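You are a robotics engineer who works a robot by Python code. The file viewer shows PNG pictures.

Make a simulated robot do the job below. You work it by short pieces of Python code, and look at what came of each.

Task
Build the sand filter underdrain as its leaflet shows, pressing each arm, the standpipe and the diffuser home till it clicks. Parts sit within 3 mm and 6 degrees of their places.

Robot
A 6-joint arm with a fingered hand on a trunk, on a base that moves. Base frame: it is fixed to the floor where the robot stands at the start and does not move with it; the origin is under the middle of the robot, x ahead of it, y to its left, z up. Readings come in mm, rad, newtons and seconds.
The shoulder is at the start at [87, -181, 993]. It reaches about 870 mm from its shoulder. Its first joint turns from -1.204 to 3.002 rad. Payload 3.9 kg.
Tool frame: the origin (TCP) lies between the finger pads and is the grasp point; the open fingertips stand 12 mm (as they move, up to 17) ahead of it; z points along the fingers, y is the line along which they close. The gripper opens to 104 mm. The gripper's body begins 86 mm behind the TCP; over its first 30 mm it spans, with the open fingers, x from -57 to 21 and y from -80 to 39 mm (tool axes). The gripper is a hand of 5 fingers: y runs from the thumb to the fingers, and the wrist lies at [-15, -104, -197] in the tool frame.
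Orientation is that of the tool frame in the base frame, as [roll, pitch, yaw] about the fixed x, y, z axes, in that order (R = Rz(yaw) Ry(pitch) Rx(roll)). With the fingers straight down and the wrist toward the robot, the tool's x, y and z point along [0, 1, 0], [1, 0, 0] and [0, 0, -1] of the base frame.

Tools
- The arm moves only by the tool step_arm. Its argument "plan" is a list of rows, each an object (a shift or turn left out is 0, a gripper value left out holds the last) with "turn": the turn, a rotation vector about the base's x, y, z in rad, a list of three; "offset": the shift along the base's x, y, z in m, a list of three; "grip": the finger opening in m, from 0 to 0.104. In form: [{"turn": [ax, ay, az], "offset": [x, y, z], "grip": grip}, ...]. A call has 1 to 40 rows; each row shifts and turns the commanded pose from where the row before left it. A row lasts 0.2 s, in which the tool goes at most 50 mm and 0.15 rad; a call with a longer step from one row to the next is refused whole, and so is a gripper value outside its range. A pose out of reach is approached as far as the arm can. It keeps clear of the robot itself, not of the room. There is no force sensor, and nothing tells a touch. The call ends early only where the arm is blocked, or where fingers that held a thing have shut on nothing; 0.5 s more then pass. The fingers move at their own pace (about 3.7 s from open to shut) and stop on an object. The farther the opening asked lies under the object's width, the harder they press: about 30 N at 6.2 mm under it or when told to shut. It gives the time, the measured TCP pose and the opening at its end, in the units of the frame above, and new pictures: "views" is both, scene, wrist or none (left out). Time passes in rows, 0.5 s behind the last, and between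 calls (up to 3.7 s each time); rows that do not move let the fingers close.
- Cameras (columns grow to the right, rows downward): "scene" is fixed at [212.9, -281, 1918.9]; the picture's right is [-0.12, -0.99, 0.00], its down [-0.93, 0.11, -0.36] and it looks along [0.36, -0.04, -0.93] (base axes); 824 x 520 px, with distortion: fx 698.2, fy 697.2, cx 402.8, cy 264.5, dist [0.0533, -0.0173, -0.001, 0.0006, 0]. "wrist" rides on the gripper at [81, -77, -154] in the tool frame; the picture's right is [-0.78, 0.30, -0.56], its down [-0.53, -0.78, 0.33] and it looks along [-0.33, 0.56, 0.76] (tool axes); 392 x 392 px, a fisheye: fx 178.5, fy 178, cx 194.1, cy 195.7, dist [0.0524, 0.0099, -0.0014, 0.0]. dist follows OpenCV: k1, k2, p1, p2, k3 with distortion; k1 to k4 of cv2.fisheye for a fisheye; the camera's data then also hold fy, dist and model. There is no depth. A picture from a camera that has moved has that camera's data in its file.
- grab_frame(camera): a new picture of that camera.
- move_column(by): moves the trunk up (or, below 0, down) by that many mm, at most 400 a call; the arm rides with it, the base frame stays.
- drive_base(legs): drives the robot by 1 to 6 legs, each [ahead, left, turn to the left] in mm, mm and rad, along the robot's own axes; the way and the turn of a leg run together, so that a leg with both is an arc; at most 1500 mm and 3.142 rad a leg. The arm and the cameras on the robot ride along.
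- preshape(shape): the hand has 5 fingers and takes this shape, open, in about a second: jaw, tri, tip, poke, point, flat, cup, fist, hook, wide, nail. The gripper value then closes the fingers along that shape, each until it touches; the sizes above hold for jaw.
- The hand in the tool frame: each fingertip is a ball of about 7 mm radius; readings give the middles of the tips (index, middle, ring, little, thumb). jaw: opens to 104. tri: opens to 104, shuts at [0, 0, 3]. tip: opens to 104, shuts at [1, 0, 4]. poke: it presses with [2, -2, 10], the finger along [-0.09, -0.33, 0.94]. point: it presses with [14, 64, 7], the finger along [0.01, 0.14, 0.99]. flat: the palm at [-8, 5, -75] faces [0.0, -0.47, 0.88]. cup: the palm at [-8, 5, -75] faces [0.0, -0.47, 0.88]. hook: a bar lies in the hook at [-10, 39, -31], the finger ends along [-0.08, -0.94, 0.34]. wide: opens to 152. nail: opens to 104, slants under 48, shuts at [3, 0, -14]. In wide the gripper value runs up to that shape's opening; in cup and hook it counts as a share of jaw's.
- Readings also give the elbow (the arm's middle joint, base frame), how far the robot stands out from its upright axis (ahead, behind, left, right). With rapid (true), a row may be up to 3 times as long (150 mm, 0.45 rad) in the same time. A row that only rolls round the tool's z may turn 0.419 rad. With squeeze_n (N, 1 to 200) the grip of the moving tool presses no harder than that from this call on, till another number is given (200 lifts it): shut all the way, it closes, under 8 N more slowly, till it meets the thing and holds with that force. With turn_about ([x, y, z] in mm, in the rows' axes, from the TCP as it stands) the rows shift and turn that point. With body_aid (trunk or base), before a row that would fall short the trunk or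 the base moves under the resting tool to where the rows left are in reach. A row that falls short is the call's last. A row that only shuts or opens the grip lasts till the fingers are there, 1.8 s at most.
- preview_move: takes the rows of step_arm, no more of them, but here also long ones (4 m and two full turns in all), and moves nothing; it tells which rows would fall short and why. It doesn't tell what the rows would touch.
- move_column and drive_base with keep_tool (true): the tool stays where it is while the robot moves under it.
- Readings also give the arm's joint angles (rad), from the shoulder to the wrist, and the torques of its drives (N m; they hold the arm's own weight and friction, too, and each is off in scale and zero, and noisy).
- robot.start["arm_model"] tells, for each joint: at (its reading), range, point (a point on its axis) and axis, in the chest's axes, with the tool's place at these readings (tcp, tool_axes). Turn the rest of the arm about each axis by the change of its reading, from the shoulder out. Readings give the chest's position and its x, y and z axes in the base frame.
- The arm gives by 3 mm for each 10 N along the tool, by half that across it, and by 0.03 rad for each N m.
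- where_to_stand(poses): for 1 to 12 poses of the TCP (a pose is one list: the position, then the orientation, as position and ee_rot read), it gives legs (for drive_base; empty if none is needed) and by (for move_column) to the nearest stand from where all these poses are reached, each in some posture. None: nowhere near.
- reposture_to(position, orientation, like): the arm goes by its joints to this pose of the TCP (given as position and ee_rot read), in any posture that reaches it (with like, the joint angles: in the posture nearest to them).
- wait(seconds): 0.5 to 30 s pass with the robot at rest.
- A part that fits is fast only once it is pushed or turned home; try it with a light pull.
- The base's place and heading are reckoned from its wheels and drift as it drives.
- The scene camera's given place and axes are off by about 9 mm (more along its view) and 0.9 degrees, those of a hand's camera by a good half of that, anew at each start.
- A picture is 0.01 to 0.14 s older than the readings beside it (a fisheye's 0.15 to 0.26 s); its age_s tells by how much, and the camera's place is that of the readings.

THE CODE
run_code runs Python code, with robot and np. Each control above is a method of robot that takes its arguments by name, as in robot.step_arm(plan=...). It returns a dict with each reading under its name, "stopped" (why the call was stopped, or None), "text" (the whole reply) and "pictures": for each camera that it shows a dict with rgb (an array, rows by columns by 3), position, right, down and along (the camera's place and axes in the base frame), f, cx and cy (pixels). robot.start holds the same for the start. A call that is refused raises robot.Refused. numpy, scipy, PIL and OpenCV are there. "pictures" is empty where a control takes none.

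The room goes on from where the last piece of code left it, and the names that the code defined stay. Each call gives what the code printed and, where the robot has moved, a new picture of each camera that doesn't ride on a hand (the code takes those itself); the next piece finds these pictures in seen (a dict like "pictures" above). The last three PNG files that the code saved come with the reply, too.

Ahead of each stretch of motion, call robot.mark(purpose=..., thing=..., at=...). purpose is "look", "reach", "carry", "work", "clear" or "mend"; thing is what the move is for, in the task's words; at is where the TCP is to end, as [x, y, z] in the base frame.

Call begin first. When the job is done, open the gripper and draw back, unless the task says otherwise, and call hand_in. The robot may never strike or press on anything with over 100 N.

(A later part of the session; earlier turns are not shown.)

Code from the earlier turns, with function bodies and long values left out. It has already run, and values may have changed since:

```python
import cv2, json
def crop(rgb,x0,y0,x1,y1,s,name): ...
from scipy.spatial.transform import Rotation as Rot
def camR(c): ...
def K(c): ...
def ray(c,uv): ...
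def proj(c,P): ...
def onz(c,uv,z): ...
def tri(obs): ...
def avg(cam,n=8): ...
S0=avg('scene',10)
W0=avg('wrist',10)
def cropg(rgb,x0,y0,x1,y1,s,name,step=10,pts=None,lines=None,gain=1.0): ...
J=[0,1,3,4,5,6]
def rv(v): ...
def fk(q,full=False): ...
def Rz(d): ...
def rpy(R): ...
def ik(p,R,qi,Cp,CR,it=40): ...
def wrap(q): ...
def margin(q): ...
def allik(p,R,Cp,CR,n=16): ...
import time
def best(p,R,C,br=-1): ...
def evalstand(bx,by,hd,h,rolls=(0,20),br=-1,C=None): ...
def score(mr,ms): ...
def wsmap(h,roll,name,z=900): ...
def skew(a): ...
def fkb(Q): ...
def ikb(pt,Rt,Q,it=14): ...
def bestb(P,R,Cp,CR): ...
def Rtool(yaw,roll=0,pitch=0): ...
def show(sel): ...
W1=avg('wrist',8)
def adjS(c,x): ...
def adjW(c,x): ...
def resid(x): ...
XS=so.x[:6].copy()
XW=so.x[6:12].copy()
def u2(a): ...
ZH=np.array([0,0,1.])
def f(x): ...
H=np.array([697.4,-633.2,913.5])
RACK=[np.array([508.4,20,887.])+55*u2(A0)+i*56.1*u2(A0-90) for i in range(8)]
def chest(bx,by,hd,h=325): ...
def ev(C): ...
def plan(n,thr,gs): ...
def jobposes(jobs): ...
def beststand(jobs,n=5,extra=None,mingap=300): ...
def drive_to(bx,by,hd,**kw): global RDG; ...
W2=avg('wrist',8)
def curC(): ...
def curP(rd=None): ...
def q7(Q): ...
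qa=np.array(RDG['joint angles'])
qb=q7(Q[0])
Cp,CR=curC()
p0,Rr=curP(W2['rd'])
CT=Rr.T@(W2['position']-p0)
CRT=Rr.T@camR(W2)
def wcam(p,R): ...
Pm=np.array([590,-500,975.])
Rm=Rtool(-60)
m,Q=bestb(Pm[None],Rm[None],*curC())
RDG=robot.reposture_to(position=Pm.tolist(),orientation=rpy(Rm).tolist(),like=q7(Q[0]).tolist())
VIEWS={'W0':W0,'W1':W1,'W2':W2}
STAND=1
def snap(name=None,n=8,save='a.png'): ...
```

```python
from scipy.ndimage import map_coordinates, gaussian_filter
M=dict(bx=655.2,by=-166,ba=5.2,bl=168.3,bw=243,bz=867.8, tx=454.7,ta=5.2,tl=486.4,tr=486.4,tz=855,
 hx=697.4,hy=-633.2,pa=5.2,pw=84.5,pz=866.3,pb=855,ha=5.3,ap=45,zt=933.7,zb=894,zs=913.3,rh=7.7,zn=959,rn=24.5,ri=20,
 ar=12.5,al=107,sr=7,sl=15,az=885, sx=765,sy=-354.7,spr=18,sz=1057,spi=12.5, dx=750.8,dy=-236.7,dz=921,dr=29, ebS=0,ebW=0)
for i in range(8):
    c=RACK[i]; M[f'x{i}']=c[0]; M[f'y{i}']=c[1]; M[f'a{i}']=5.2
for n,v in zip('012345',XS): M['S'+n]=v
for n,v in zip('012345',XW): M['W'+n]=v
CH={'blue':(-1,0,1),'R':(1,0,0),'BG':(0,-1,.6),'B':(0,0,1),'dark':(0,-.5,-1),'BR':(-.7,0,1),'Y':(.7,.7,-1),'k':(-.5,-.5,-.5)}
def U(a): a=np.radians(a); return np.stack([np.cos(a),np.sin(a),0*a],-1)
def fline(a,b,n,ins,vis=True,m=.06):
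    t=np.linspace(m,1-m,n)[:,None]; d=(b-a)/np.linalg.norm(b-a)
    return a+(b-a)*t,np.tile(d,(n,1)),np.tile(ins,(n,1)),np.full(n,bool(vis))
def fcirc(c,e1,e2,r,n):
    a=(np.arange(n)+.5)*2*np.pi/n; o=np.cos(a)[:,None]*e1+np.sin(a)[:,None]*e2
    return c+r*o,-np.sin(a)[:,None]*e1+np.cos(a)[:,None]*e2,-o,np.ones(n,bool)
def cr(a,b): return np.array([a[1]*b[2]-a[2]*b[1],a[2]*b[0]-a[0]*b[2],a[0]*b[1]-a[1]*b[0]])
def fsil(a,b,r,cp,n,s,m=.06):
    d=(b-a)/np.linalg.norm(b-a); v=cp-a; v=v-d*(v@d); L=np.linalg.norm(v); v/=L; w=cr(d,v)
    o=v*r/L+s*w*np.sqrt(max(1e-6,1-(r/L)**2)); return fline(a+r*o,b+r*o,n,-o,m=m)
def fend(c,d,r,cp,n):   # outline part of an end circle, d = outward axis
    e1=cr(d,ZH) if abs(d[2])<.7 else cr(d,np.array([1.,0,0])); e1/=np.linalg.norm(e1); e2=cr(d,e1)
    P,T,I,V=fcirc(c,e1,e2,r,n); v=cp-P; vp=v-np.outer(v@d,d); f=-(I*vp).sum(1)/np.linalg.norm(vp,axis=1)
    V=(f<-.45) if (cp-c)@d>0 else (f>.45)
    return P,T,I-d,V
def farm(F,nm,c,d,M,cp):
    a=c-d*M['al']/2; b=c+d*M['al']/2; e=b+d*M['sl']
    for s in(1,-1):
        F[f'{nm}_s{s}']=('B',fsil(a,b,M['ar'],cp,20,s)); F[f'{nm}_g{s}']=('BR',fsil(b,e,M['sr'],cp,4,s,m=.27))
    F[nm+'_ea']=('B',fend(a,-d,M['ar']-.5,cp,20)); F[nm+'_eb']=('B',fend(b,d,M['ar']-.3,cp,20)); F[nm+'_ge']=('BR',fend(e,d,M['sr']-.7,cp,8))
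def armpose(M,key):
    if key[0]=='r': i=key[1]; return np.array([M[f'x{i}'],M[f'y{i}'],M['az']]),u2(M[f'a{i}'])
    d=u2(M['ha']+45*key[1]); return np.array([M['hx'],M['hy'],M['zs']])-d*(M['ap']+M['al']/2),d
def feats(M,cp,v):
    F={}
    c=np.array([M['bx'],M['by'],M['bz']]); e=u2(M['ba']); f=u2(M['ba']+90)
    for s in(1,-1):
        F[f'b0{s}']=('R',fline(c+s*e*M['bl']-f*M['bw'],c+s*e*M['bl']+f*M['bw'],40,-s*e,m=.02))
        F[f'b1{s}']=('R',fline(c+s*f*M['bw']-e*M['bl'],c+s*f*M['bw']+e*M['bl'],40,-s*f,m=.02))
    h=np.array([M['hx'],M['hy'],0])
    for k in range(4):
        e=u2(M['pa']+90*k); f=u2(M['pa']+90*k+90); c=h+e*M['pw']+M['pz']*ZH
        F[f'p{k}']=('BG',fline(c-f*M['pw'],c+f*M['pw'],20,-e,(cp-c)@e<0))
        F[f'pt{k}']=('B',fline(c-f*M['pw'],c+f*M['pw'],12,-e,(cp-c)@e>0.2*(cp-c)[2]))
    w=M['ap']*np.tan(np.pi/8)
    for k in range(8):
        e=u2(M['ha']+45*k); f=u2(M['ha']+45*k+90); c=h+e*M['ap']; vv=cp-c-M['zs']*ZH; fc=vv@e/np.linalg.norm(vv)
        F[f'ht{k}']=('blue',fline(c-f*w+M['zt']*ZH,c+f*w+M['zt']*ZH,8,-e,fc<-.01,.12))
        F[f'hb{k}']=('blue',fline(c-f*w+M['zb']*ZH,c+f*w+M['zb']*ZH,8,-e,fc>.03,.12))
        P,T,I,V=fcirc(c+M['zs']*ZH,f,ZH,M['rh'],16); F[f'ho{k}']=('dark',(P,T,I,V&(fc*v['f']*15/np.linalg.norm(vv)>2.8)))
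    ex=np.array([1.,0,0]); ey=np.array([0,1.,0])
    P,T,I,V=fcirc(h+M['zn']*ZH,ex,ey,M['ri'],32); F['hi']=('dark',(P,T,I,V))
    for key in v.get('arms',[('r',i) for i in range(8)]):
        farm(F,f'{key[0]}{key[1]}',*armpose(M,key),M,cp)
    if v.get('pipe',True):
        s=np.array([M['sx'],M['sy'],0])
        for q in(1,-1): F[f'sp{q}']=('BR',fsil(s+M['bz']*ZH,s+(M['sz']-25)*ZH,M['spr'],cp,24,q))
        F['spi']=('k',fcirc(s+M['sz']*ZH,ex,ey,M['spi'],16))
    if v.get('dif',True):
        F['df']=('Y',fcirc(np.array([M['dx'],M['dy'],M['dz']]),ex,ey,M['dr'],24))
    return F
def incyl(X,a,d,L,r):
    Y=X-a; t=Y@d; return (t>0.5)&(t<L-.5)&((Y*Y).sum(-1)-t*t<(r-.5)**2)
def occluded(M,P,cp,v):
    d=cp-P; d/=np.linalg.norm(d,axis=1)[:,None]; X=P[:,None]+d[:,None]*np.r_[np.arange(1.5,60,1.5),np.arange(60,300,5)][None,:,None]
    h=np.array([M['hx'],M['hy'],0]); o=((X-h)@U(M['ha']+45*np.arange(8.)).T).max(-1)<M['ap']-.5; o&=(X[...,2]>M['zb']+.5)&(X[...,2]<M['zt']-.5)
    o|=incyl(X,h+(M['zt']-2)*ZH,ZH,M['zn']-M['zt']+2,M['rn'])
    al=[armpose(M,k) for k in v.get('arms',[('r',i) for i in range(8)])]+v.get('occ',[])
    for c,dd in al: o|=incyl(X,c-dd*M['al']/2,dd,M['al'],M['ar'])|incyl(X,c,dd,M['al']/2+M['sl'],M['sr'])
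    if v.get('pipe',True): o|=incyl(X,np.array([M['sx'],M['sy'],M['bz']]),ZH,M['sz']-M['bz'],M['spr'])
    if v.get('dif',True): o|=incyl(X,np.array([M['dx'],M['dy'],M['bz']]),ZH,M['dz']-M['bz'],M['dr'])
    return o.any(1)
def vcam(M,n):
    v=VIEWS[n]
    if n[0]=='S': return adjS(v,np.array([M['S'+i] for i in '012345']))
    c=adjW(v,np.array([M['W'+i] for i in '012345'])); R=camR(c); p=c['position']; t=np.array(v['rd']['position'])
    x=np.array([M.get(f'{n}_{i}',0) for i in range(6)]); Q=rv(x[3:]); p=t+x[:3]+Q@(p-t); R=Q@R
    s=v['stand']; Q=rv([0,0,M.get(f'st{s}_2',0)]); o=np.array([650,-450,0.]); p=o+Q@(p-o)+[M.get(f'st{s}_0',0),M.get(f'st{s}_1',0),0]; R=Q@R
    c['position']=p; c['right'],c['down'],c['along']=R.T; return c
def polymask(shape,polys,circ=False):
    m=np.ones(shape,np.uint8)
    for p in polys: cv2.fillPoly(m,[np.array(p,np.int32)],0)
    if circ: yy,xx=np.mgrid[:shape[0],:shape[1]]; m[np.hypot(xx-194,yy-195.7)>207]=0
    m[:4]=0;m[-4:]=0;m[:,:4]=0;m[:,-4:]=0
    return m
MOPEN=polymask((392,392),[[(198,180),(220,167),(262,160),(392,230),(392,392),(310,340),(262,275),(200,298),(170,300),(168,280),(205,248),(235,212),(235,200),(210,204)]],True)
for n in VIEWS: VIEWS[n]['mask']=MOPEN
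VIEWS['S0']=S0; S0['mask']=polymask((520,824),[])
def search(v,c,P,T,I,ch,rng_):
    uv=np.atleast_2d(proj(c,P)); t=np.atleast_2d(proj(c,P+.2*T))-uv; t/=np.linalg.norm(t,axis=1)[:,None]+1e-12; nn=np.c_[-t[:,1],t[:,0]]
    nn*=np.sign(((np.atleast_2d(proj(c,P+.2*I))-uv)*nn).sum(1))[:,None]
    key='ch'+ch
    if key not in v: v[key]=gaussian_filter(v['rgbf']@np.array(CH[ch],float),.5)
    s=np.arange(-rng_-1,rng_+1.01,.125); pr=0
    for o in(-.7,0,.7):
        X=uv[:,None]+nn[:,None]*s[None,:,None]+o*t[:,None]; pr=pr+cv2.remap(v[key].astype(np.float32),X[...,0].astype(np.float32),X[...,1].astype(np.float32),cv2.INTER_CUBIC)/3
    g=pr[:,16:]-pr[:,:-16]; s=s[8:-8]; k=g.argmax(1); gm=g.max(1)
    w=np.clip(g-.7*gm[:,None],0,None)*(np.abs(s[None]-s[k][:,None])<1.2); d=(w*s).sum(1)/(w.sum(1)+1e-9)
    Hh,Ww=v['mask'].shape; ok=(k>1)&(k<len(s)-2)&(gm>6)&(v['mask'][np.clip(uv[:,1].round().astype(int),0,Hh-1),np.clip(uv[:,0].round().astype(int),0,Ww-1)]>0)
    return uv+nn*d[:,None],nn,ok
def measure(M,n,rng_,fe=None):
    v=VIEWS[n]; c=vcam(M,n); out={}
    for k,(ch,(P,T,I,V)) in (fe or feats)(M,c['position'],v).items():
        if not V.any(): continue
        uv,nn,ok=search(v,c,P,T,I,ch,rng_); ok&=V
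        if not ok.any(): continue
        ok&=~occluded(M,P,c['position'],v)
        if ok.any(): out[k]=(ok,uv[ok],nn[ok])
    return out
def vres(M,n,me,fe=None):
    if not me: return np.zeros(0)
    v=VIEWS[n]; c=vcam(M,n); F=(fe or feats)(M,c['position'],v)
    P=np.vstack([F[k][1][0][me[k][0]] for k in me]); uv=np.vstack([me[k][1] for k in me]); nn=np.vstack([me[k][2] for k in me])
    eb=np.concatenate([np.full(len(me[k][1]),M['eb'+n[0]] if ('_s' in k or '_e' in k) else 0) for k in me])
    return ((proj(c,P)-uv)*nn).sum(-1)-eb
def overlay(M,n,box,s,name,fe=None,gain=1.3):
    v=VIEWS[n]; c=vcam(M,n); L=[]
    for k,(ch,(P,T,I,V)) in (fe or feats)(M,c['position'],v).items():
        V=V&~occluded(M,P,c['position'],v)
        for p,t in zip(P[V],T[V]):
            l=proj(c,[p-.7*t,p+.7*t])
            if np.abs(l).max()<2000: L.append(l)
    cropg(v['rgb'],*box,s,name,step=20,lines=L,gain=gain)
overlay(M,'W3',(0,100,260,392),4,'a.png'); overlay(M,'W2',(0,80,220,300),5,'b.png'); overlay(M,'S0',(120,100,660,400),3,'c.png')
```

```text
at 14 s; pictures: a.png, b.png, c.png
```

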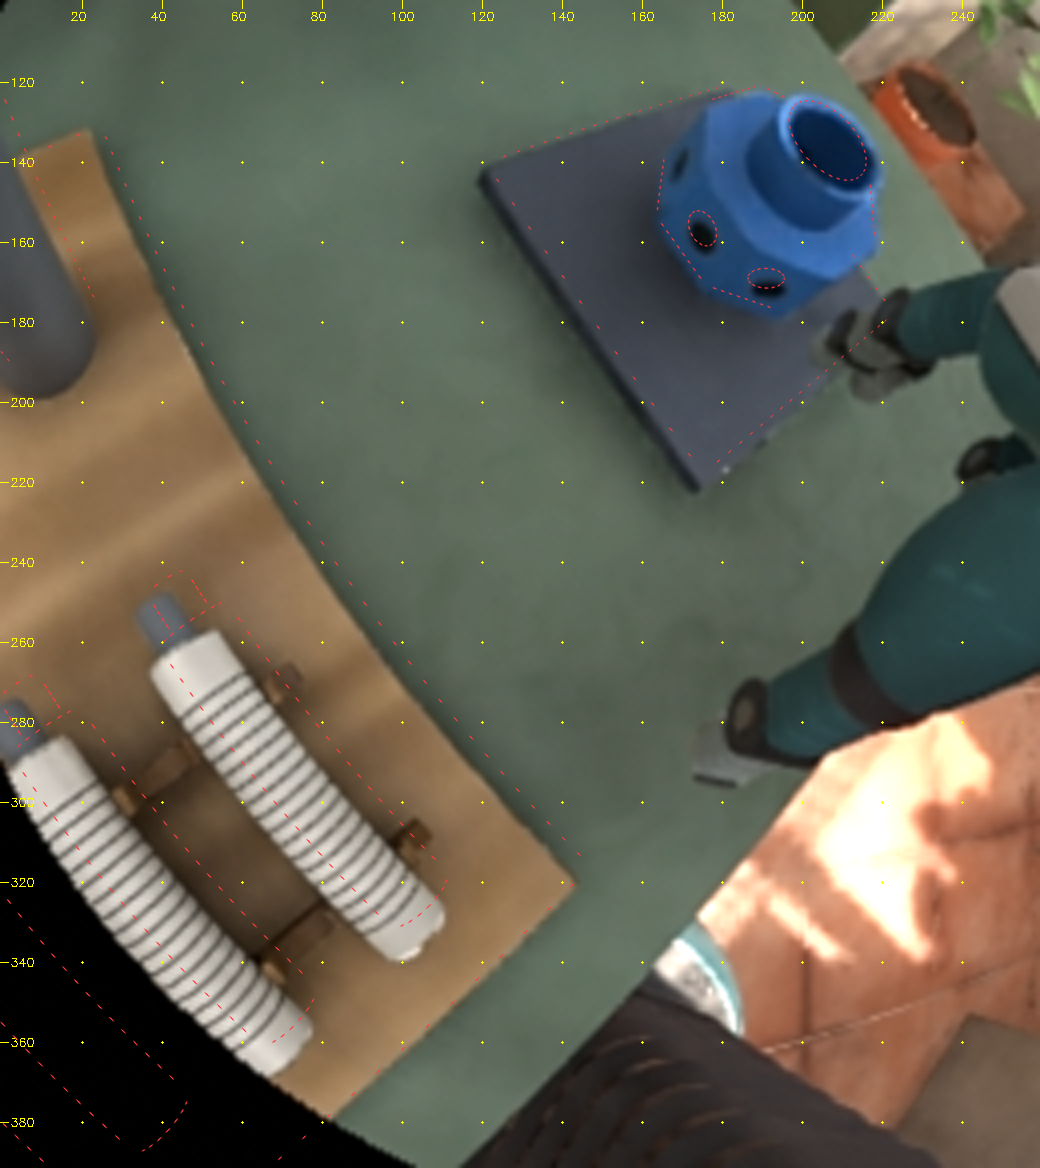

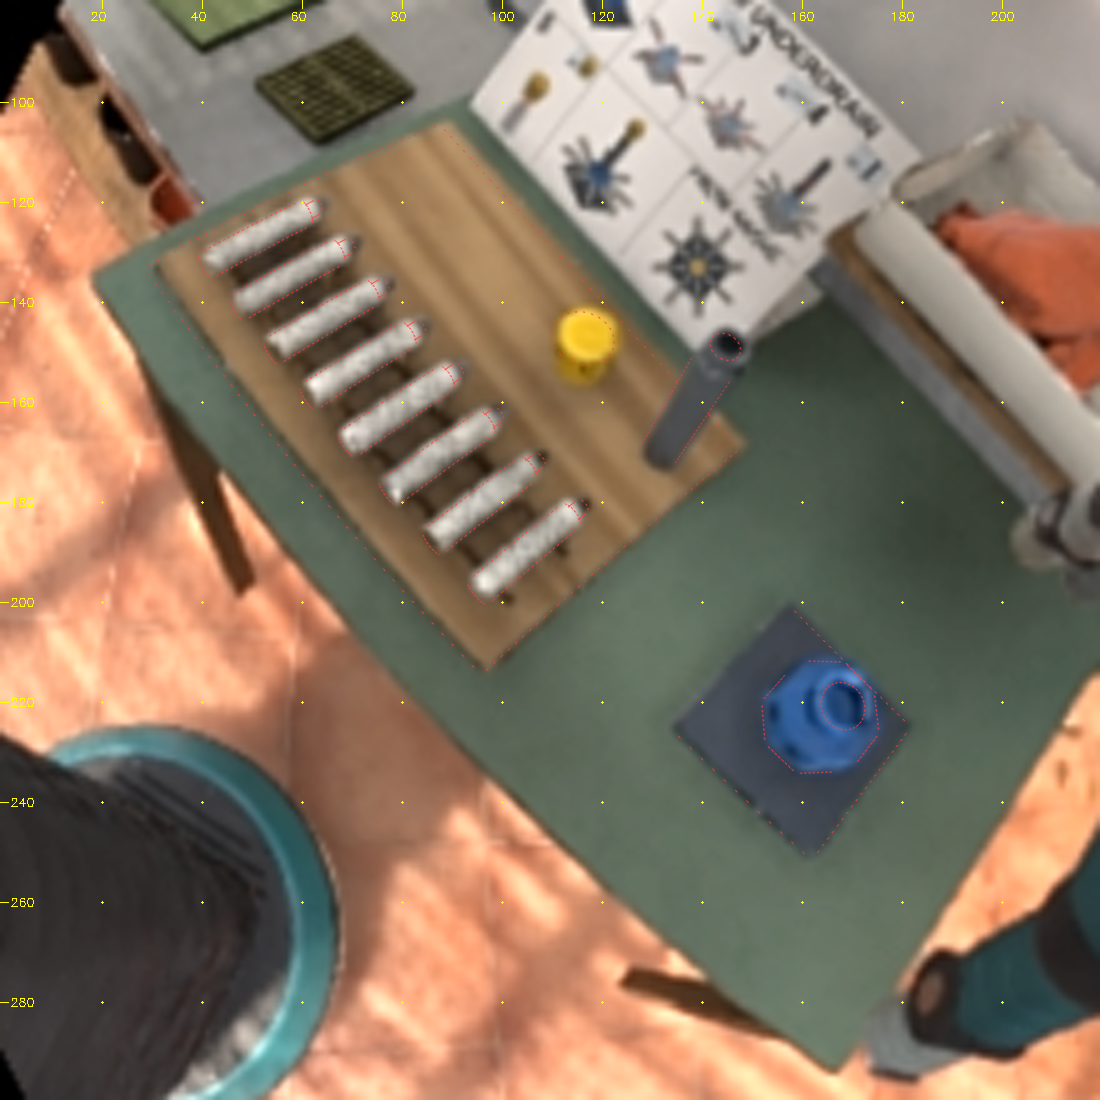

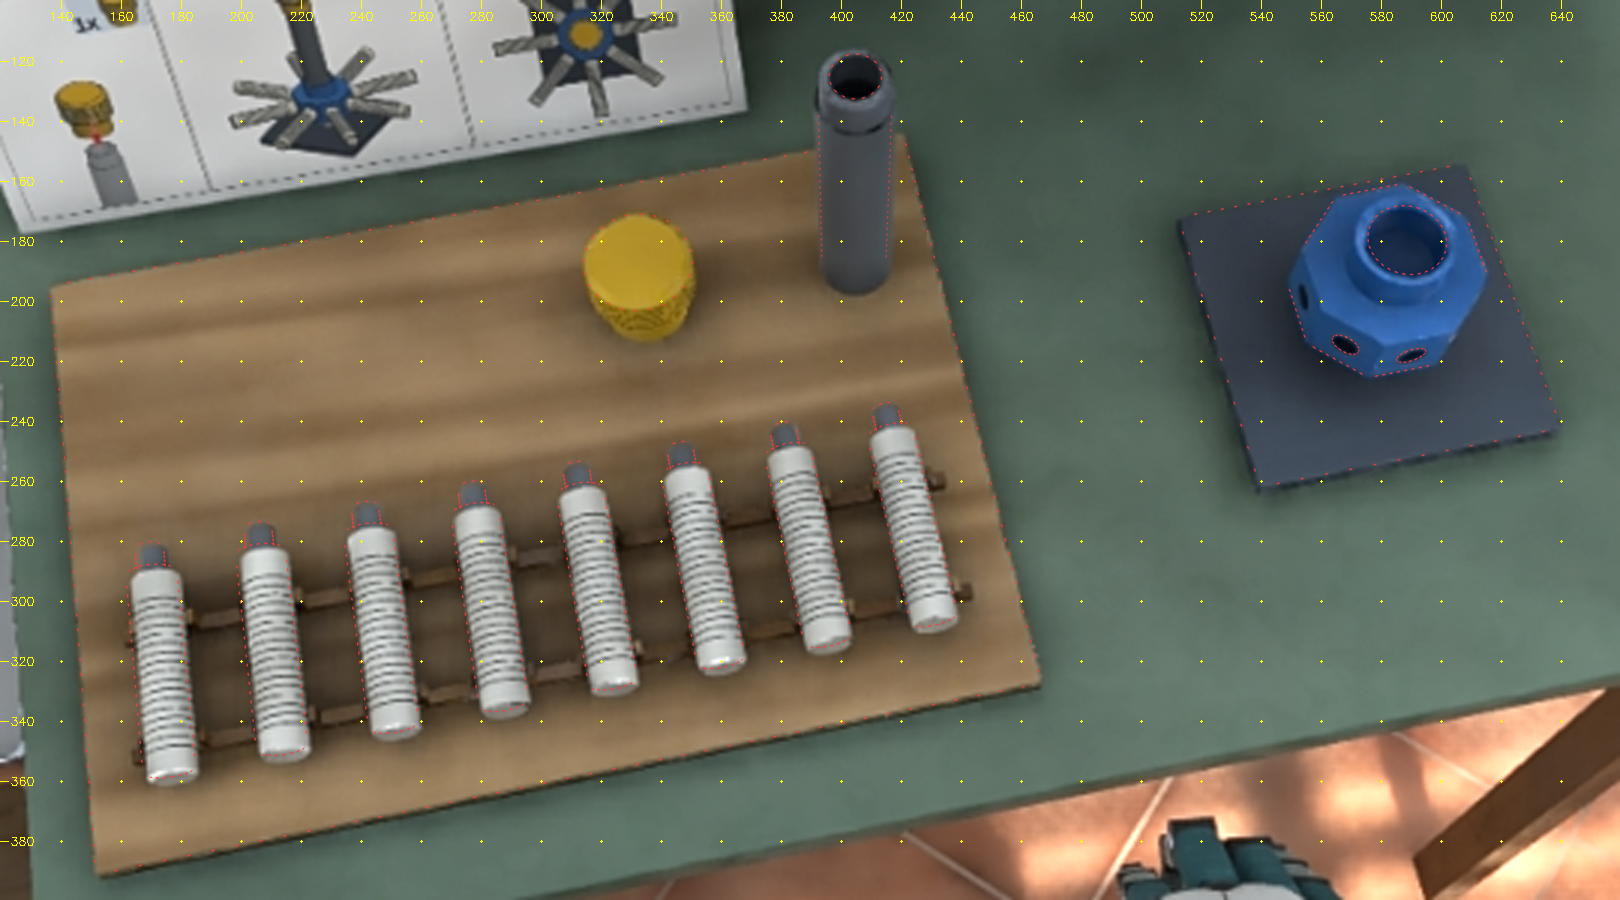

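```python
GEO=[k for k in M if k not in('tx','ta','tl','tr','tz','pb','rn')]
def prior(k):
    if k[0]=='S' and len(k)==2: return (0,6 if k[1]<'3' else .01)
    if k[0]=='W' and len(k)==2: return (0,3.5 if k[1]<'3' else .006)
    if k.startswith('st'): return (0,8 if k[-1]<'2' else .015)
    if k[0]=='W': return (0,.45 if k[-1]<'3' else .0017)
    if k[:2]=='eb': return (0,.3)
    return (None,20)
def fit(M,views,keys,rngs,fe=None,sig=.5,pri=None,verbose=True):
    M=dict(M)
    for k in keys: M.setdefault(k,0.)
    pr=[(pri or {}).get(k) or prior(k) for k in keys]; mu=np.array([M[k] if p[0] is None else p[0] for k,p in zip(keys,pr)]); ps=np.array([p[1] for p in pr])
    for rg in rngs:
        x=np.array([M[k] for k in keys]); A=np.diag(1/ps**2); b=-(x-mu)/ps**2; info={}
        for n in views:
            g=rg.get(n,rg['*']) if isinstance(rg,dict) else rg
            me=measure(M,n,g,fe); r=vres(M,n,me,fe)
            if not len(r): continue
            Jm=np.zeros((len(r),len(keys))); st_=VIEWS[n].get('stand')
            for j,k in enumerate(keys):
                if k[0]=='W' and (n[0]=='S' or ('_' in k and k.split('_')[0]!=n)): continue
                if k[0]=='S' and n[0]!='S': continue
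                if k.startswith('st') and k.split('_')[0]!=f'st{st_}': continue
                h=1e-4; M[k]+=h; Jm[:,j]=(vres(M,n,me,fe)-r)/h; M[k]-=h
            w=1/(1+(r/(.25*g))**2)/sig**2*VIEWS[n].get('wt',1); A+=Jm.T@(Jm*w[:,None]); b-=Jm.T@(w*r); info[n]=(len(r),round(float(1.48*np.median(abs(r))),2))
        dx=np.linalg.solve(A,b)
        for k,d in zip(keys,dx): M[k]+=d
    if verbose: print(info)
    return M,dict(zip(keys,np.sqrt(np.diag(np.linalg.inv(A)))))
def vkeys(vs): return [f'{n}_{i}' for n in vs if n[0]=='W' for i in range(6)]
def skeys(*ss): return [f'st{s}_{i}' for s in ss for i in range(3)]
def pm(M,sd,keys=None): print('  '.join(f'{k}={M[k]:.{4 if sd[k]<.02 else 2}f}({sd[k]:.2g})' for k in (keys or sd)))
t=time.time()
M1,sd=fit(M,['W3'],vkeys(['W3']),[9,6,4,3],pri={f'W3_{i}':(0,5 if i<3 else .01) for i in range(6)}); pm(M1,sd)
vs=['S0','W0','W1','W2','W3']
M1,sd=fit(M1,vs,GEO+vkeys(vs)+skeys(0),[{'*':2,'W3':4},2,2,1.5]); pm(M1,sd); print(time.time()-t)
overlay(M1,'W3',(0,100,260,392),4,'a.png'); overlay(M1,'W0',(0,30,260,210),5,'b.png'); overlay(M1,'S0',(300,100,660,340),4,'c.png')
```

```text
{'W3': (299, 0.5)}
W3_0=5.37(0.21)  W3_1=-6.93(0.24)  W3_2=-3.33(0.2)  W3_3=-0.0013(0.0019)  W3_4=0.0101(0.0019)  W3_5=0.0075(0.00072)
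{'S0': (902, 0.18), 'W0': (705, 0.25), 'W1': (806, 0.27), 'W2': (870, 0.29), 'W3': (299, 0.17)}
bx=659.39(2.1)  by=-158.30(1.2)  ba=5.03(0.25)  bl=168.63(0.33)  bw=243.19(0.41)  bz=868.63(2.9)  hx=697.12(0.92)  hy=-624.42(0.99)  pa=4.97(0.28)  pw=84.31(0.17)  pz=871.38(2.9)  ha=4.98(0.35)  ap=44.82(0.19)  zt=937.71(2.9)  zb=898.36(2.9)  zs=917.52(2.9)  rh=6.72(0.15)  zn=961.90(2.8)  ri=20.33(0.14)  ar=12.13(0.11)  al=106.62(0.34)  sr=7.03(0.098)  sl=15.38(0.25)  az=889.66(2.9)  sx=766.23(1.5)  sy=-348.14(1.3)  spr=19.96(0.11)  sz=1059.06(2.9)  spi=12.25(0.2)  dx=754.49(2)  dy=-229.34(1.4)  dz=921.23(3)  dr=28.32(0.19)  ebS=-0.22(0.078)  ebW=-0.23(0.038)  x0=564.27(2.9)  y0=29.66(1.4)  a0=5.10(0.31)  x1=569.02(2.6)  y1=-25.78(1.3)  a1=5.08(0.31)  x2=574.09(2.4)  y2=-81.26(1.3)  a2=5.01(0.3)  x3=578.77(2.2)  y3=-136.78(1.2)  a3=4.92(0.3)  x4=583.43(2)  y4=-192.28(1.1)  a4=4.91(0.31)  x5=588.79(1.8)  y5=-247.71(1.1)  a5=4.98(0.3)  x6=593.43(1.6)  y6=-303.16(1)  a6=5.04(0.29)  x7=598.34(1.4)  y7=-358.70(0.97)  a7=5.06(0.28)  S0=0.58(2.3)  S1=-1.13(2.1)  S2=-2.33(3)  S3=0.0012(0.0011)  S4=-0.0091(0.0018)  S5=0.0032(0.0044)  W0=-3.66(1.8)  W1=-4.87(1.5)  W2=-0.50(2.2)  W3=0.0043(0.0026)  W4=0.0016(0.0019)  W5=-0.0012(0.0034)  W0_0=0.27(0.42)  W0_1=0.28(0.41)  W0_2=0.34(0.38)  W0_3=0.0015(0.0011)  W0_4=-0.0008(0.0012)  W0_5=-0.0007(0.0013)  W1_0=-0.26(0.42)  W1_1=-0.27(0.41)  W1_2=0.18(0.41)  W1_3=-0.0010(0.0011)  W1_4=-0.0004(0.0012)  W1_5=0.0006(0.0013)  W2_0=-0.09(0.45)  W2_1=0.04(0.45)  W2_2=-0.30(0.41)  W2_3=-0.0001(0.0012)  W2_4=0.0009(0.0014)  W2_5=0.0013(0.0013)  W3_0=0.07(0.45)  W3_1=-0.08(0.45)  W3_2=-0.22(0.42)  W3_3=-0.0005(0.0015)  W3_4=0.0009(0.0014)  W3_5=-0.0011(0.0013)  st0_0=2.35(1.1)  st0_1=0.38(1.2)  st0_2=-0.0080(0.0019)
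5.829336643218994
at 14 s; pictures: a.png, b.png, c.png
```

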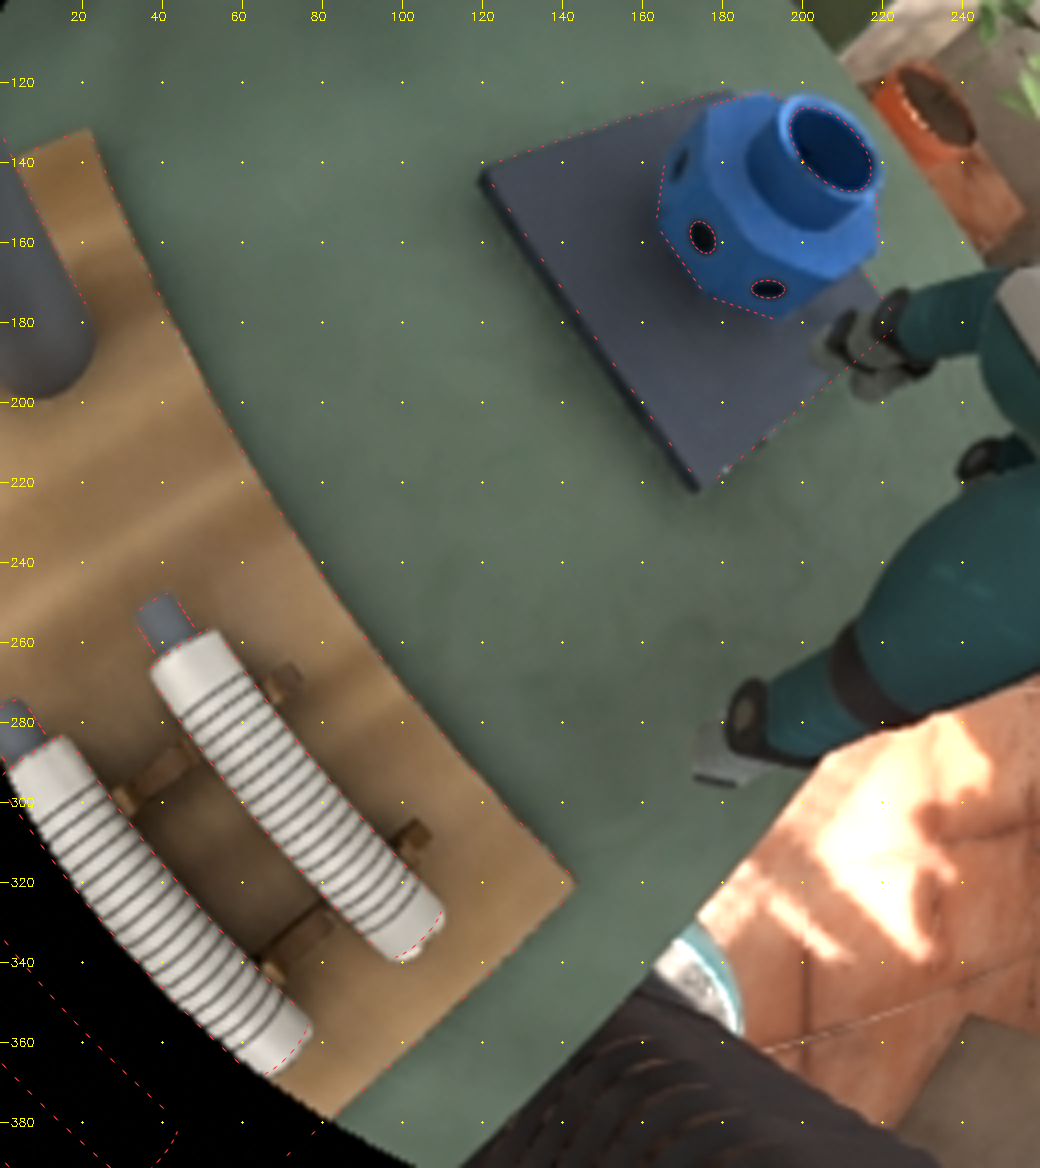

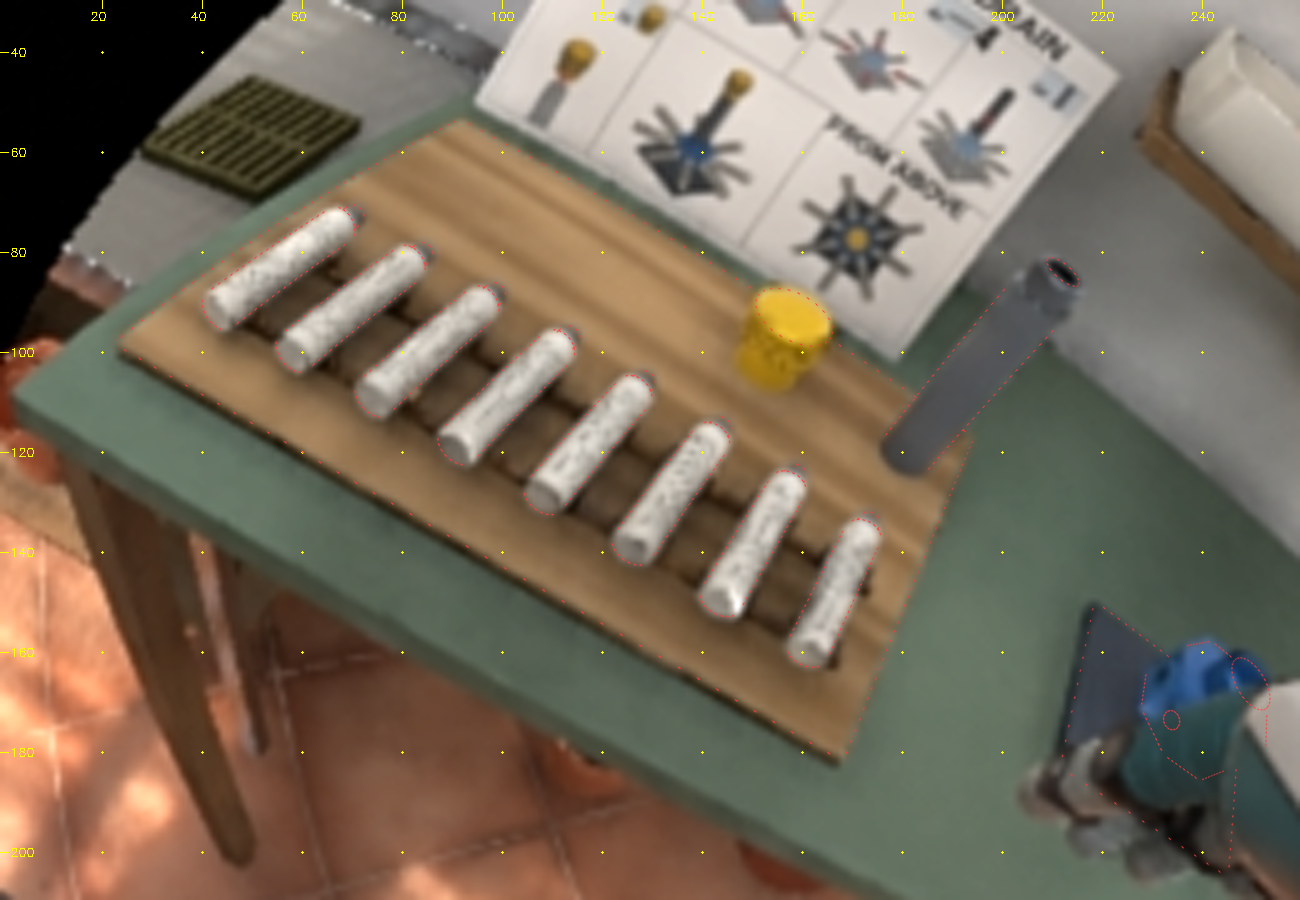

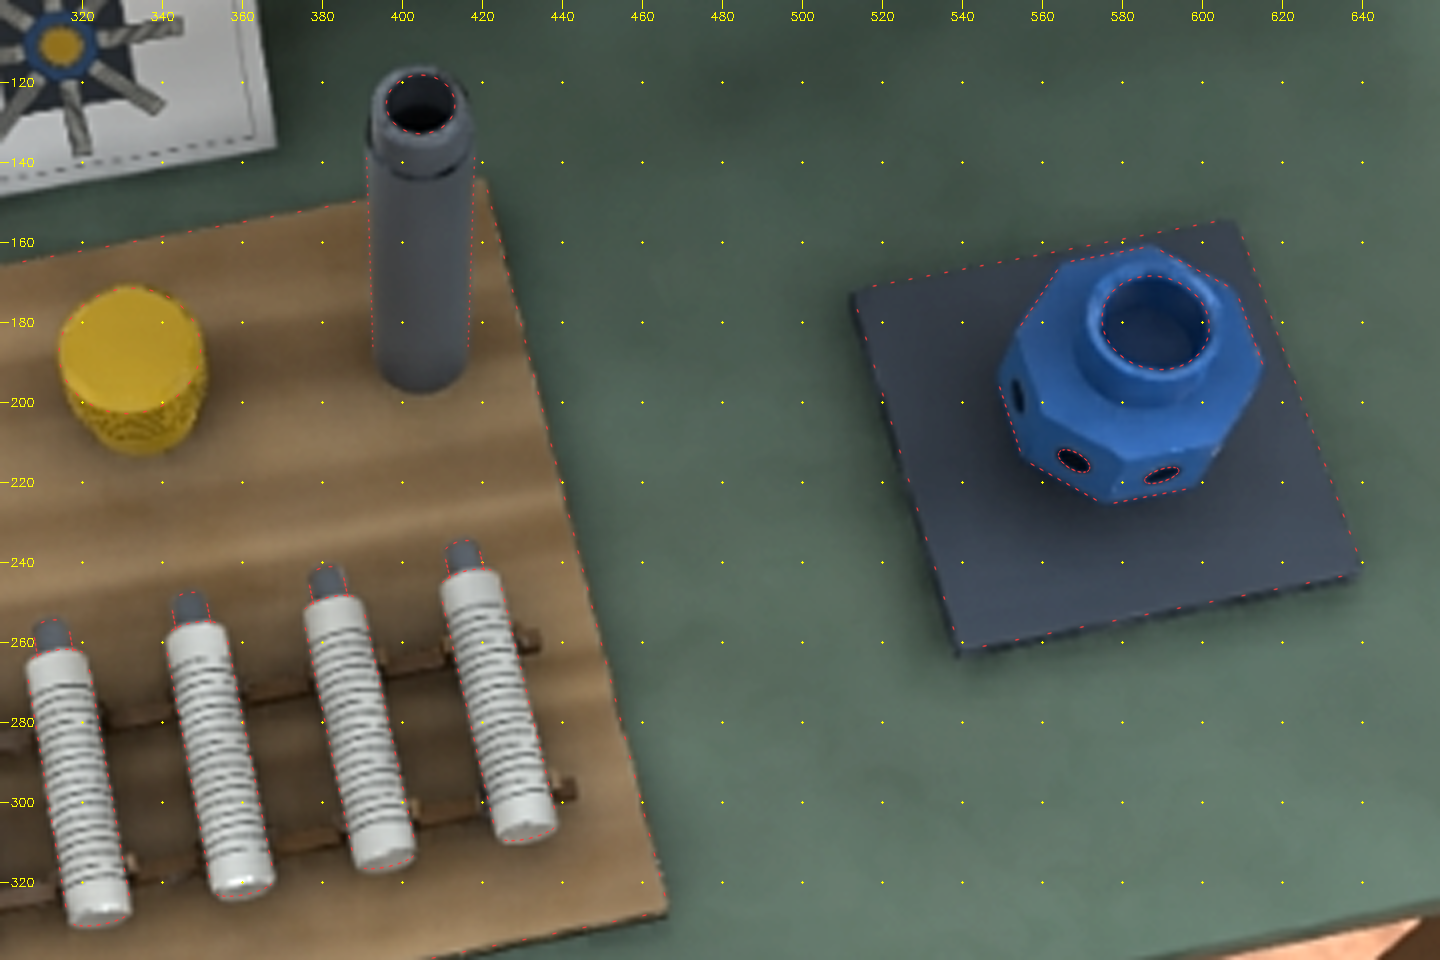

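```python
M=M1
CMD=[Pm.copy(),Rm.copy()]
def logR(R): return Rot.from_matrix(R).as_rotvec()
def path(wps,v=35.,w=.11,nmin=1,blend=25.,ease=True):
    # dense poly-line with rounded corners, then resampled with soft start and end
    P=[CMD[0]]+[np.array(p,float) for p,R in wps]; Rs=[CMD[1]]+[R for p,R in wps]
    seg=[max(np.linalg.norm(P[i+1]-P[i])/v,np.linalg.norm(logR(Rs[i+1]@Rs[i].T))/w,1e-6) for i in range(len(wps))]
    cs=np.r_[0,np.cumsum(seg)]; L=cs[-1]
    def at(s):
        i=min(np.searchsorted(cs,s,side='right')-1,len(seg)-1); f=(s-cs[i])/seg[i]
        return P[i]+(P[i+1]-P[i])*f, rv(logR(Rs[i+1]@Rs[i].T)*f)@Rs[i]
    n=max(nmin,int(np.ceil(L+(1 if ease and L>1 else 0))))
    wt=np.ones(n)
    if ease and n>2: wt[0]=wt[-1]=.5
    out=[]
    for s in np.cumsum(wt)/wt.sum()*L:
        b=max(0,min(blend/v,s,L-s)); sm=[at(min(L,max(0,s+k*b))) for k in np.linspace(-1,1,7)]
        out.append((np.mean([a for a,_ in sm],0),Rot.from_matrix([a for _,a in sm]).mean().as_matrix()))
    return out
def rows_of(ps,grip=None):
    rows=[]; p,R=CMD
    for i,(q,S) in enumerate(ps):
        row={'offset':((q-p)/1000).tolist(),'turn':logR(S@R.T).tolist()}
        g=grip[i] if isinstance(grip,(list,np.ndarray)) else grip
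        if g is not None: row['grip']=g/1000
        rows.append(row); p,R=q,S
    return rows
def check(ps):
    m,Q=bestb(np.array([p for p,R in ps]),np.array([R for p,R in ps]),*curC()); print('margins',m.round(2))
    t=robot.preview_move(plan=rows_of(ps)); print(t['text']); return t
def brief():
    p,R=curP(); print(f"t={RDG['time_s']} stop={RDG['stopped']} p={p} dp={(p-CMD[0]).round(1)} dr={(logR(R@CMD[1].T)*1000).round(0)} g={RDG['grip_width']} q={RDG['joint angles']} tq={RDG['joint torques']} chest={RDG['chest position']}")
def run(ps,grip=None,**kw):
    global RDG,CMD
    RDG=robot.step_arm(plan=rows_of(ps,grip),**kw); CMD=[ps[-1][0].copy(),ps[-1][1].copy()]; brief()
    if RDG['stopped']: print(RDG['text'])
    return RDG
c,d=armpose(M,('r',7))
ps=path([(c+[0,0,45],Rtool(M['a7']-90))],nmin=8)
t=check(ps); print(t.keys())
```

```text
margins [0.21 0.2  0.19 0.18 0.17 0.16 0.15 0.15]
every row is in reach
fingertips at the last pose, as now bent (base frame): [[611.0, -416.0, 931.0], [595.0, -418.0, 930.0], [573.0, -354.0, 989.0], [561.0, -353.0, 995.0], [593.0, -299.0, 932.0]]
dict_keys(['stopped', 'text', 'every row is in reach', 'fingertips at the last pose, as now bent (base frame)', 'pictures'])
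at 14 s; pictures: scene
```

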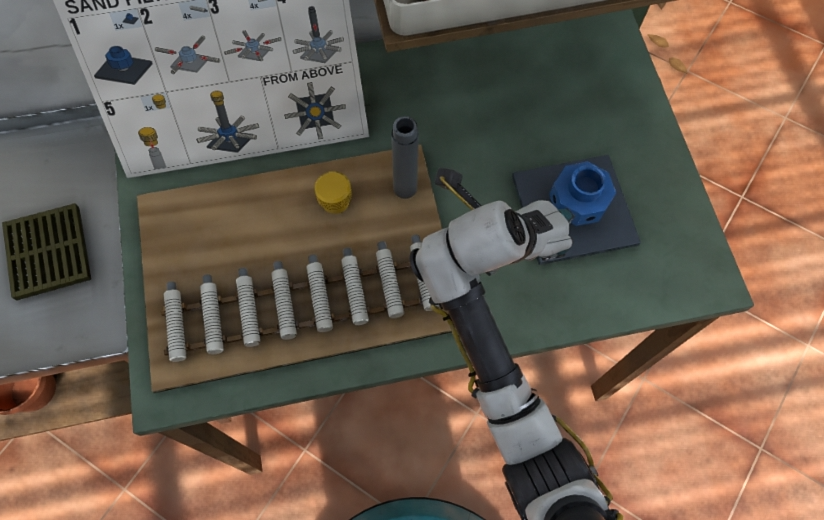

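```python
robot.mark(purpose='reach',thing='arm',at=c.round().tolist())
run(ps,grip=40); print(RDG['fingertips'])
W4=snap()
```

```text
t=16.3 stop=None p=[ 598.7 -358.1  934.4] dp=[ 0.4  0.6 -0.3] dr=[-3.  5.  4.] g=38.7 q=[0.613, -0.164, 0.0, 1.068, -0.775, -1.869, 1.777] tq=[16.53, -2.23, 0.11, 6.65, -1.28, 0.05, -0.01] chest=[2.7, -306.3, 1341.8]
[[8.0, 27.2, 3.8], [-9.1, 26.6, 4.6], [-24.9, -7.0, -54.6], [-36.3, -8.3, -61.3], [0.1, -27.8, 3.2]]
at 16 s; pictures: scene, a.png
```

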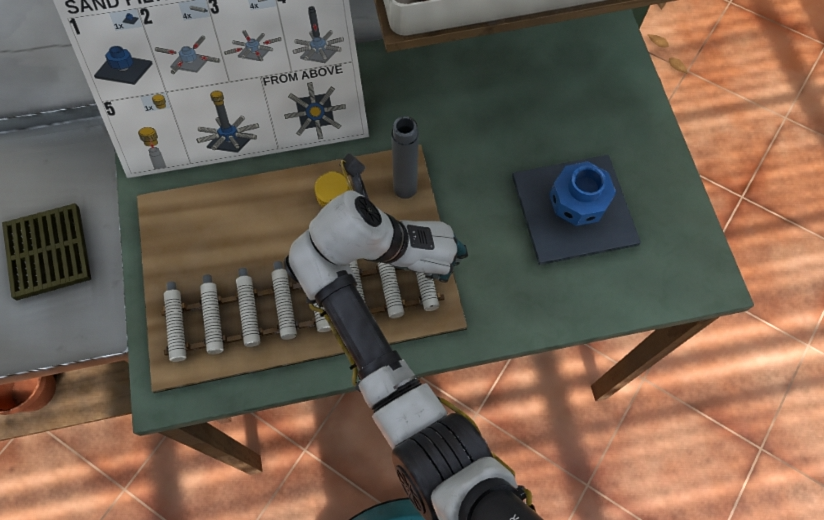

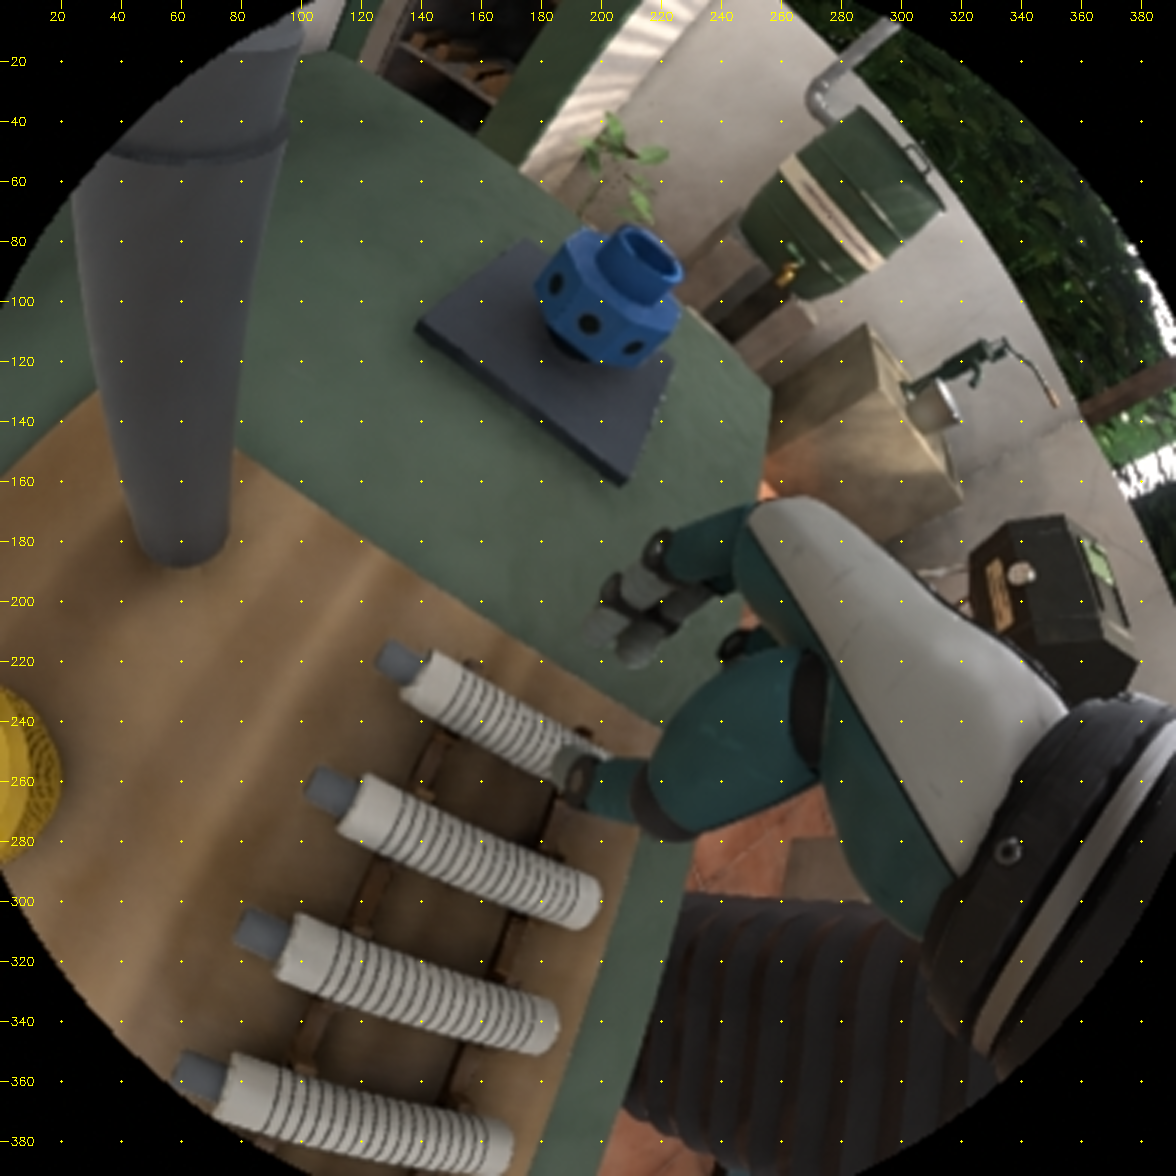

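```python
MNAR=polymask((392,392),[[(189,205),(197,190),(215,172),(262,160),(392,230),(392,392),(310,340),(262,275),(228,286),(190,276),(178,258),(180,238),(195,236),(215,240),(232,214),(222,215),(214,231),(192,224)]],True)
W4['mask']=MNAR
M1,sd=fit(M,['W4'],vkeys(['W4']),[5,3,2],pri={f'W4_{i}':(0,5 if i<3 else .01) for i in range(6)}); pm(M1,sd)
vs=['S0','W0','W1','W2','W3','W4']
for n in('W0','W1','W2'): VIEWS[n]['wt']=.3
M1,sd=fit(M1,vs,GEO+vkeys(vs)+skeys(0),[2,2,1.5,1.5]); pm(M1,sd)
overlay(M1,'W4',(0,60,260,392),4,'a.png')
def tipsov(M,n,name):
    v=VIEWS[n]; c=adjW(v,np.array([M['W'+i] for i in '012345'])); p,R=curP(v['rd']); L=[]
    for t in np.array(v['rd']['fingertips'])[[0,1,4]]:
        q=p+R@t; d=q-c['position']; d/=np.linalg.norm(d); e1=cr(d,ZH); e1/=np.linalg.norm(e1); P=fcirc(q,e1,cr(d,e1),7,24)[0]; L.append(proj(c,np.vstack([P,P[:1]])))
    cropg(v['rgb'],160,165,250,305,9,name,lines=L,gain=1.6)
tipsov(M1,'W3','b.png'); tipsov(M1,'W4','c.png')
```

```text
Traceback (most recent call last):
  File "code29", line 4, in <module>
    M1,sd=fit(M,['W4'],vkeys(['W4']),[5,3,2],pri={f'W4_{i}':(0,5 if i<3 else .01) for i in range(6)}); pm(M1,sd)
          ~~~^^^^^^^^^^^^^^^^^^^^^^^^^^^^^^^^^^^^^^^^^^^^^^^^^^^^^^^^^^^^^^^^^^^^^^^^^^^^^^^^^^^^^^^^
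  File "code26", line 18, in fit
    me=measure(M,n,g,fe); r=vres(M,n,me,fe)
  File "code25", line 103, in measure
    v=VIEWS[n]; c=vcam(M,n); out={}
      ~~~~~^^^
KeyError: 'W4'
at 16 s; pictures: none, as the robot has not moved
```

```python
VIEWS['W4']=VIEWS.pop(W4['name']); W4['name']='W4'
RACKLEFT=list(range(8)); PLACED=[]
def snap(n=8,save='a.png',mask=None):
    w=avg('wrist',n); w['rd']=RDG; w['stand']=STAND; name=f"W{sum(k[0]=='W' for k in VIEWS)}"; w['name']=name; VIEWS[name]=w
    w['S']=avg('scene',2); w['mask']=MNAR if mask is None else mask; w['cmd']=[CMD[0].copy(),CMD[1].copy()]
    w['arms']=[('r',i) for i in RACKLEFT]+[('s',k) for k in PLACED]
    if save: cropg(w['rgb'],0,0,392,392,3,save,step=20)
    print('view',name); return w
M1,sd=fit(M,['W4'],vkeys(['W4']),[5,3,2],pri={f'W4_{i}':(0,5 if i<3 else .01) for i in range(6)}); pm(M1,sd)
vs=['S0','W0','W1','W2','W3','W4']
for n in('W0','W1','W2'): VIEWS[n]['wt']=.3
M1,sd=fit(M1,vs,GEO+vkeys(vs)+skeys(0),[2,2,1.5,1.5]); pm(M1,sd)
overlay(M1,'W4',(0,60,260,392),4,'a.png')
def tipsov(M,n,name):
    v=VIEWS[n]; c=adjW(v,np.array([M['W'+i] for i in '012345'])); p,R=curP(v['rd']); L=[]
    for t in np.array(v['rd']['fingertips'])[[0,1,4]]:
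        q=p+R@t; d=q-c['position']; d/=np.linalg.norm(d); e1=cr(d,ZH); e1/=np.linalg.norm(e1); P=fcirc(q,e1,cr(d,e1),7,24)[0]; L.append(proj(c,np.vstack([P,P[:1]])))
    cropg(v['rgb'],160,165,250,305,9,name,lines=L,gain=1.6)
tipsov(M1,'W3','b.png'); tipsov(M1,'W4','c.png')
```

```text
{'W4': (457, 0.25)}
W4_0=2.73(0.13)  W4_1=-6.52(0.061)  W4_2=3.94(0.12)  W4_3=-0.0017(0.00063)  W4_4=0.0015(0.0013)  W4_5=0.0140(0.00048)
{'S0': (933, 0.16), 'W0': (696, 0.2), 'W1': (793, 0.29), 'W2': (872, 0.3), 'W3': (308, 0.2), 'W4': (454, 0.22)}
bx=662.63(1.5)  by=-149.41(1)  ba=5.10(0.19)  bl=170.53(0.33)  bw=245.99(0.43)  bz=862.88(2.9)  hx=700.83(0.86)  hy=-619.99(0.73)  pa=5.07(0.22)  pw=85.05(0.17)  pz=867.21(2.9)  ha=5.10(0.28)  ap=45.21(0.15)  zt=934.29(2.8)  zb=894.60(2.9)  zs=914.00(2.8)  rh=6.76(0.11)  zn=958.89(2.8)  ri=20.57(0.14)  ar=12.25(0.086)  al=109.16(0.27)  sr=6.96(0.077)  sl=16.02(0.2)  az=884.30(2.8)  sx=770.74(1)  sy=-341.27(0.92)  spr=20.12(0.09)  sz=1056.29(2.8)  spi=12.53(0.2)  dx=759.14(1.5)  dy=-221.30(1)  dz=915.87(3.1)  dr=28.86(0.2)  ebS=-0.11(0.06)  ebW=-0.23(0.046)  x0=565.25(2)  y0=40.40(1.3)  a0=5.10(0.27)  x1=570.22(1.9)  y1=-15.64(1.2)  a1=5.10(0.27)  x2=575.31(1.7)  y2=-71.73(1.2)  a2=5.08(0.26)  x3=580.30(1.5)  y3=-127.81(1.1)  a3=5.09(0.26)  x4=585.40(1.4)  y4=-183.85(1)  a4=5.05(0.25)  x5=590.45(1.2)  y5=-239.92(0.94)  a5=5.00(0.22)  x6=595.23(1.1)  y6=-295.99(0.87)  a6=5.09(0.22)  x7=600.27(0.99)  y7=-352.16(0.82)  a7=5.06(0.22)  S0=0.05(2.1)  S1=5.24(2.1)  S2=4.00(3)  S3=0.0016(0.0011)  S4=-0.0082(0.0017)  S5=0.0048(0.0033)  W0=-9.31(1.8)  W1=-5.31(1.4)  W2=-3.57(2.2)  W3=0.0098(0.002)  W4=0.0026(0.0016)  W5=-0.0052(0.0027)  W0_0=0.15(0.43)  W0_1=0.13(0.43)  W0_2=-0.06(0.4)  W0_3=0.0006(0.0012)  W0_4=0.0007(0.0012)  W0_5=-0.0004(0.0014)  W1_0=-0.15(0.43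)  W1_1=-0.13(0.43)  W1_2=0.29(0.43)  W1_3=0.0001(0.0011)  W1_4=-0.0004(0.0012)  W1_5=0.0003(0.0014)  W2_0=0.27(0.44)  W2_1=-0.17(0.44)  W2_2=0.18(0.43)  W2_3=0.0003(0.0013)  W2_4=-0.0023(0.0014)  W2_5=-0.0021(0.0013)  W3_0=-0.76(0.39)  W3_1=1.53(0.36)  W3_2=-1.89(0.33)  W3_3=0.0013(0.0013)  W3_4=0.0021(0.0013)  W3_5=-0.0056(0.0011)  W4_0=0.47(0.41)  W4_1=-1.44(0.39)  W4_2=1.48(0.33)  W4_3=-0.0007(0.0012)  W4_4=-0.0004(0.0013)  W4_5=0.0084(0.0011)  st0_0=1.48(1.2)  st0_1=0.02(1.3)  st0_2=-0.0131(0.002)
at 16 s; pictures: a.png, b.png, c.png
```

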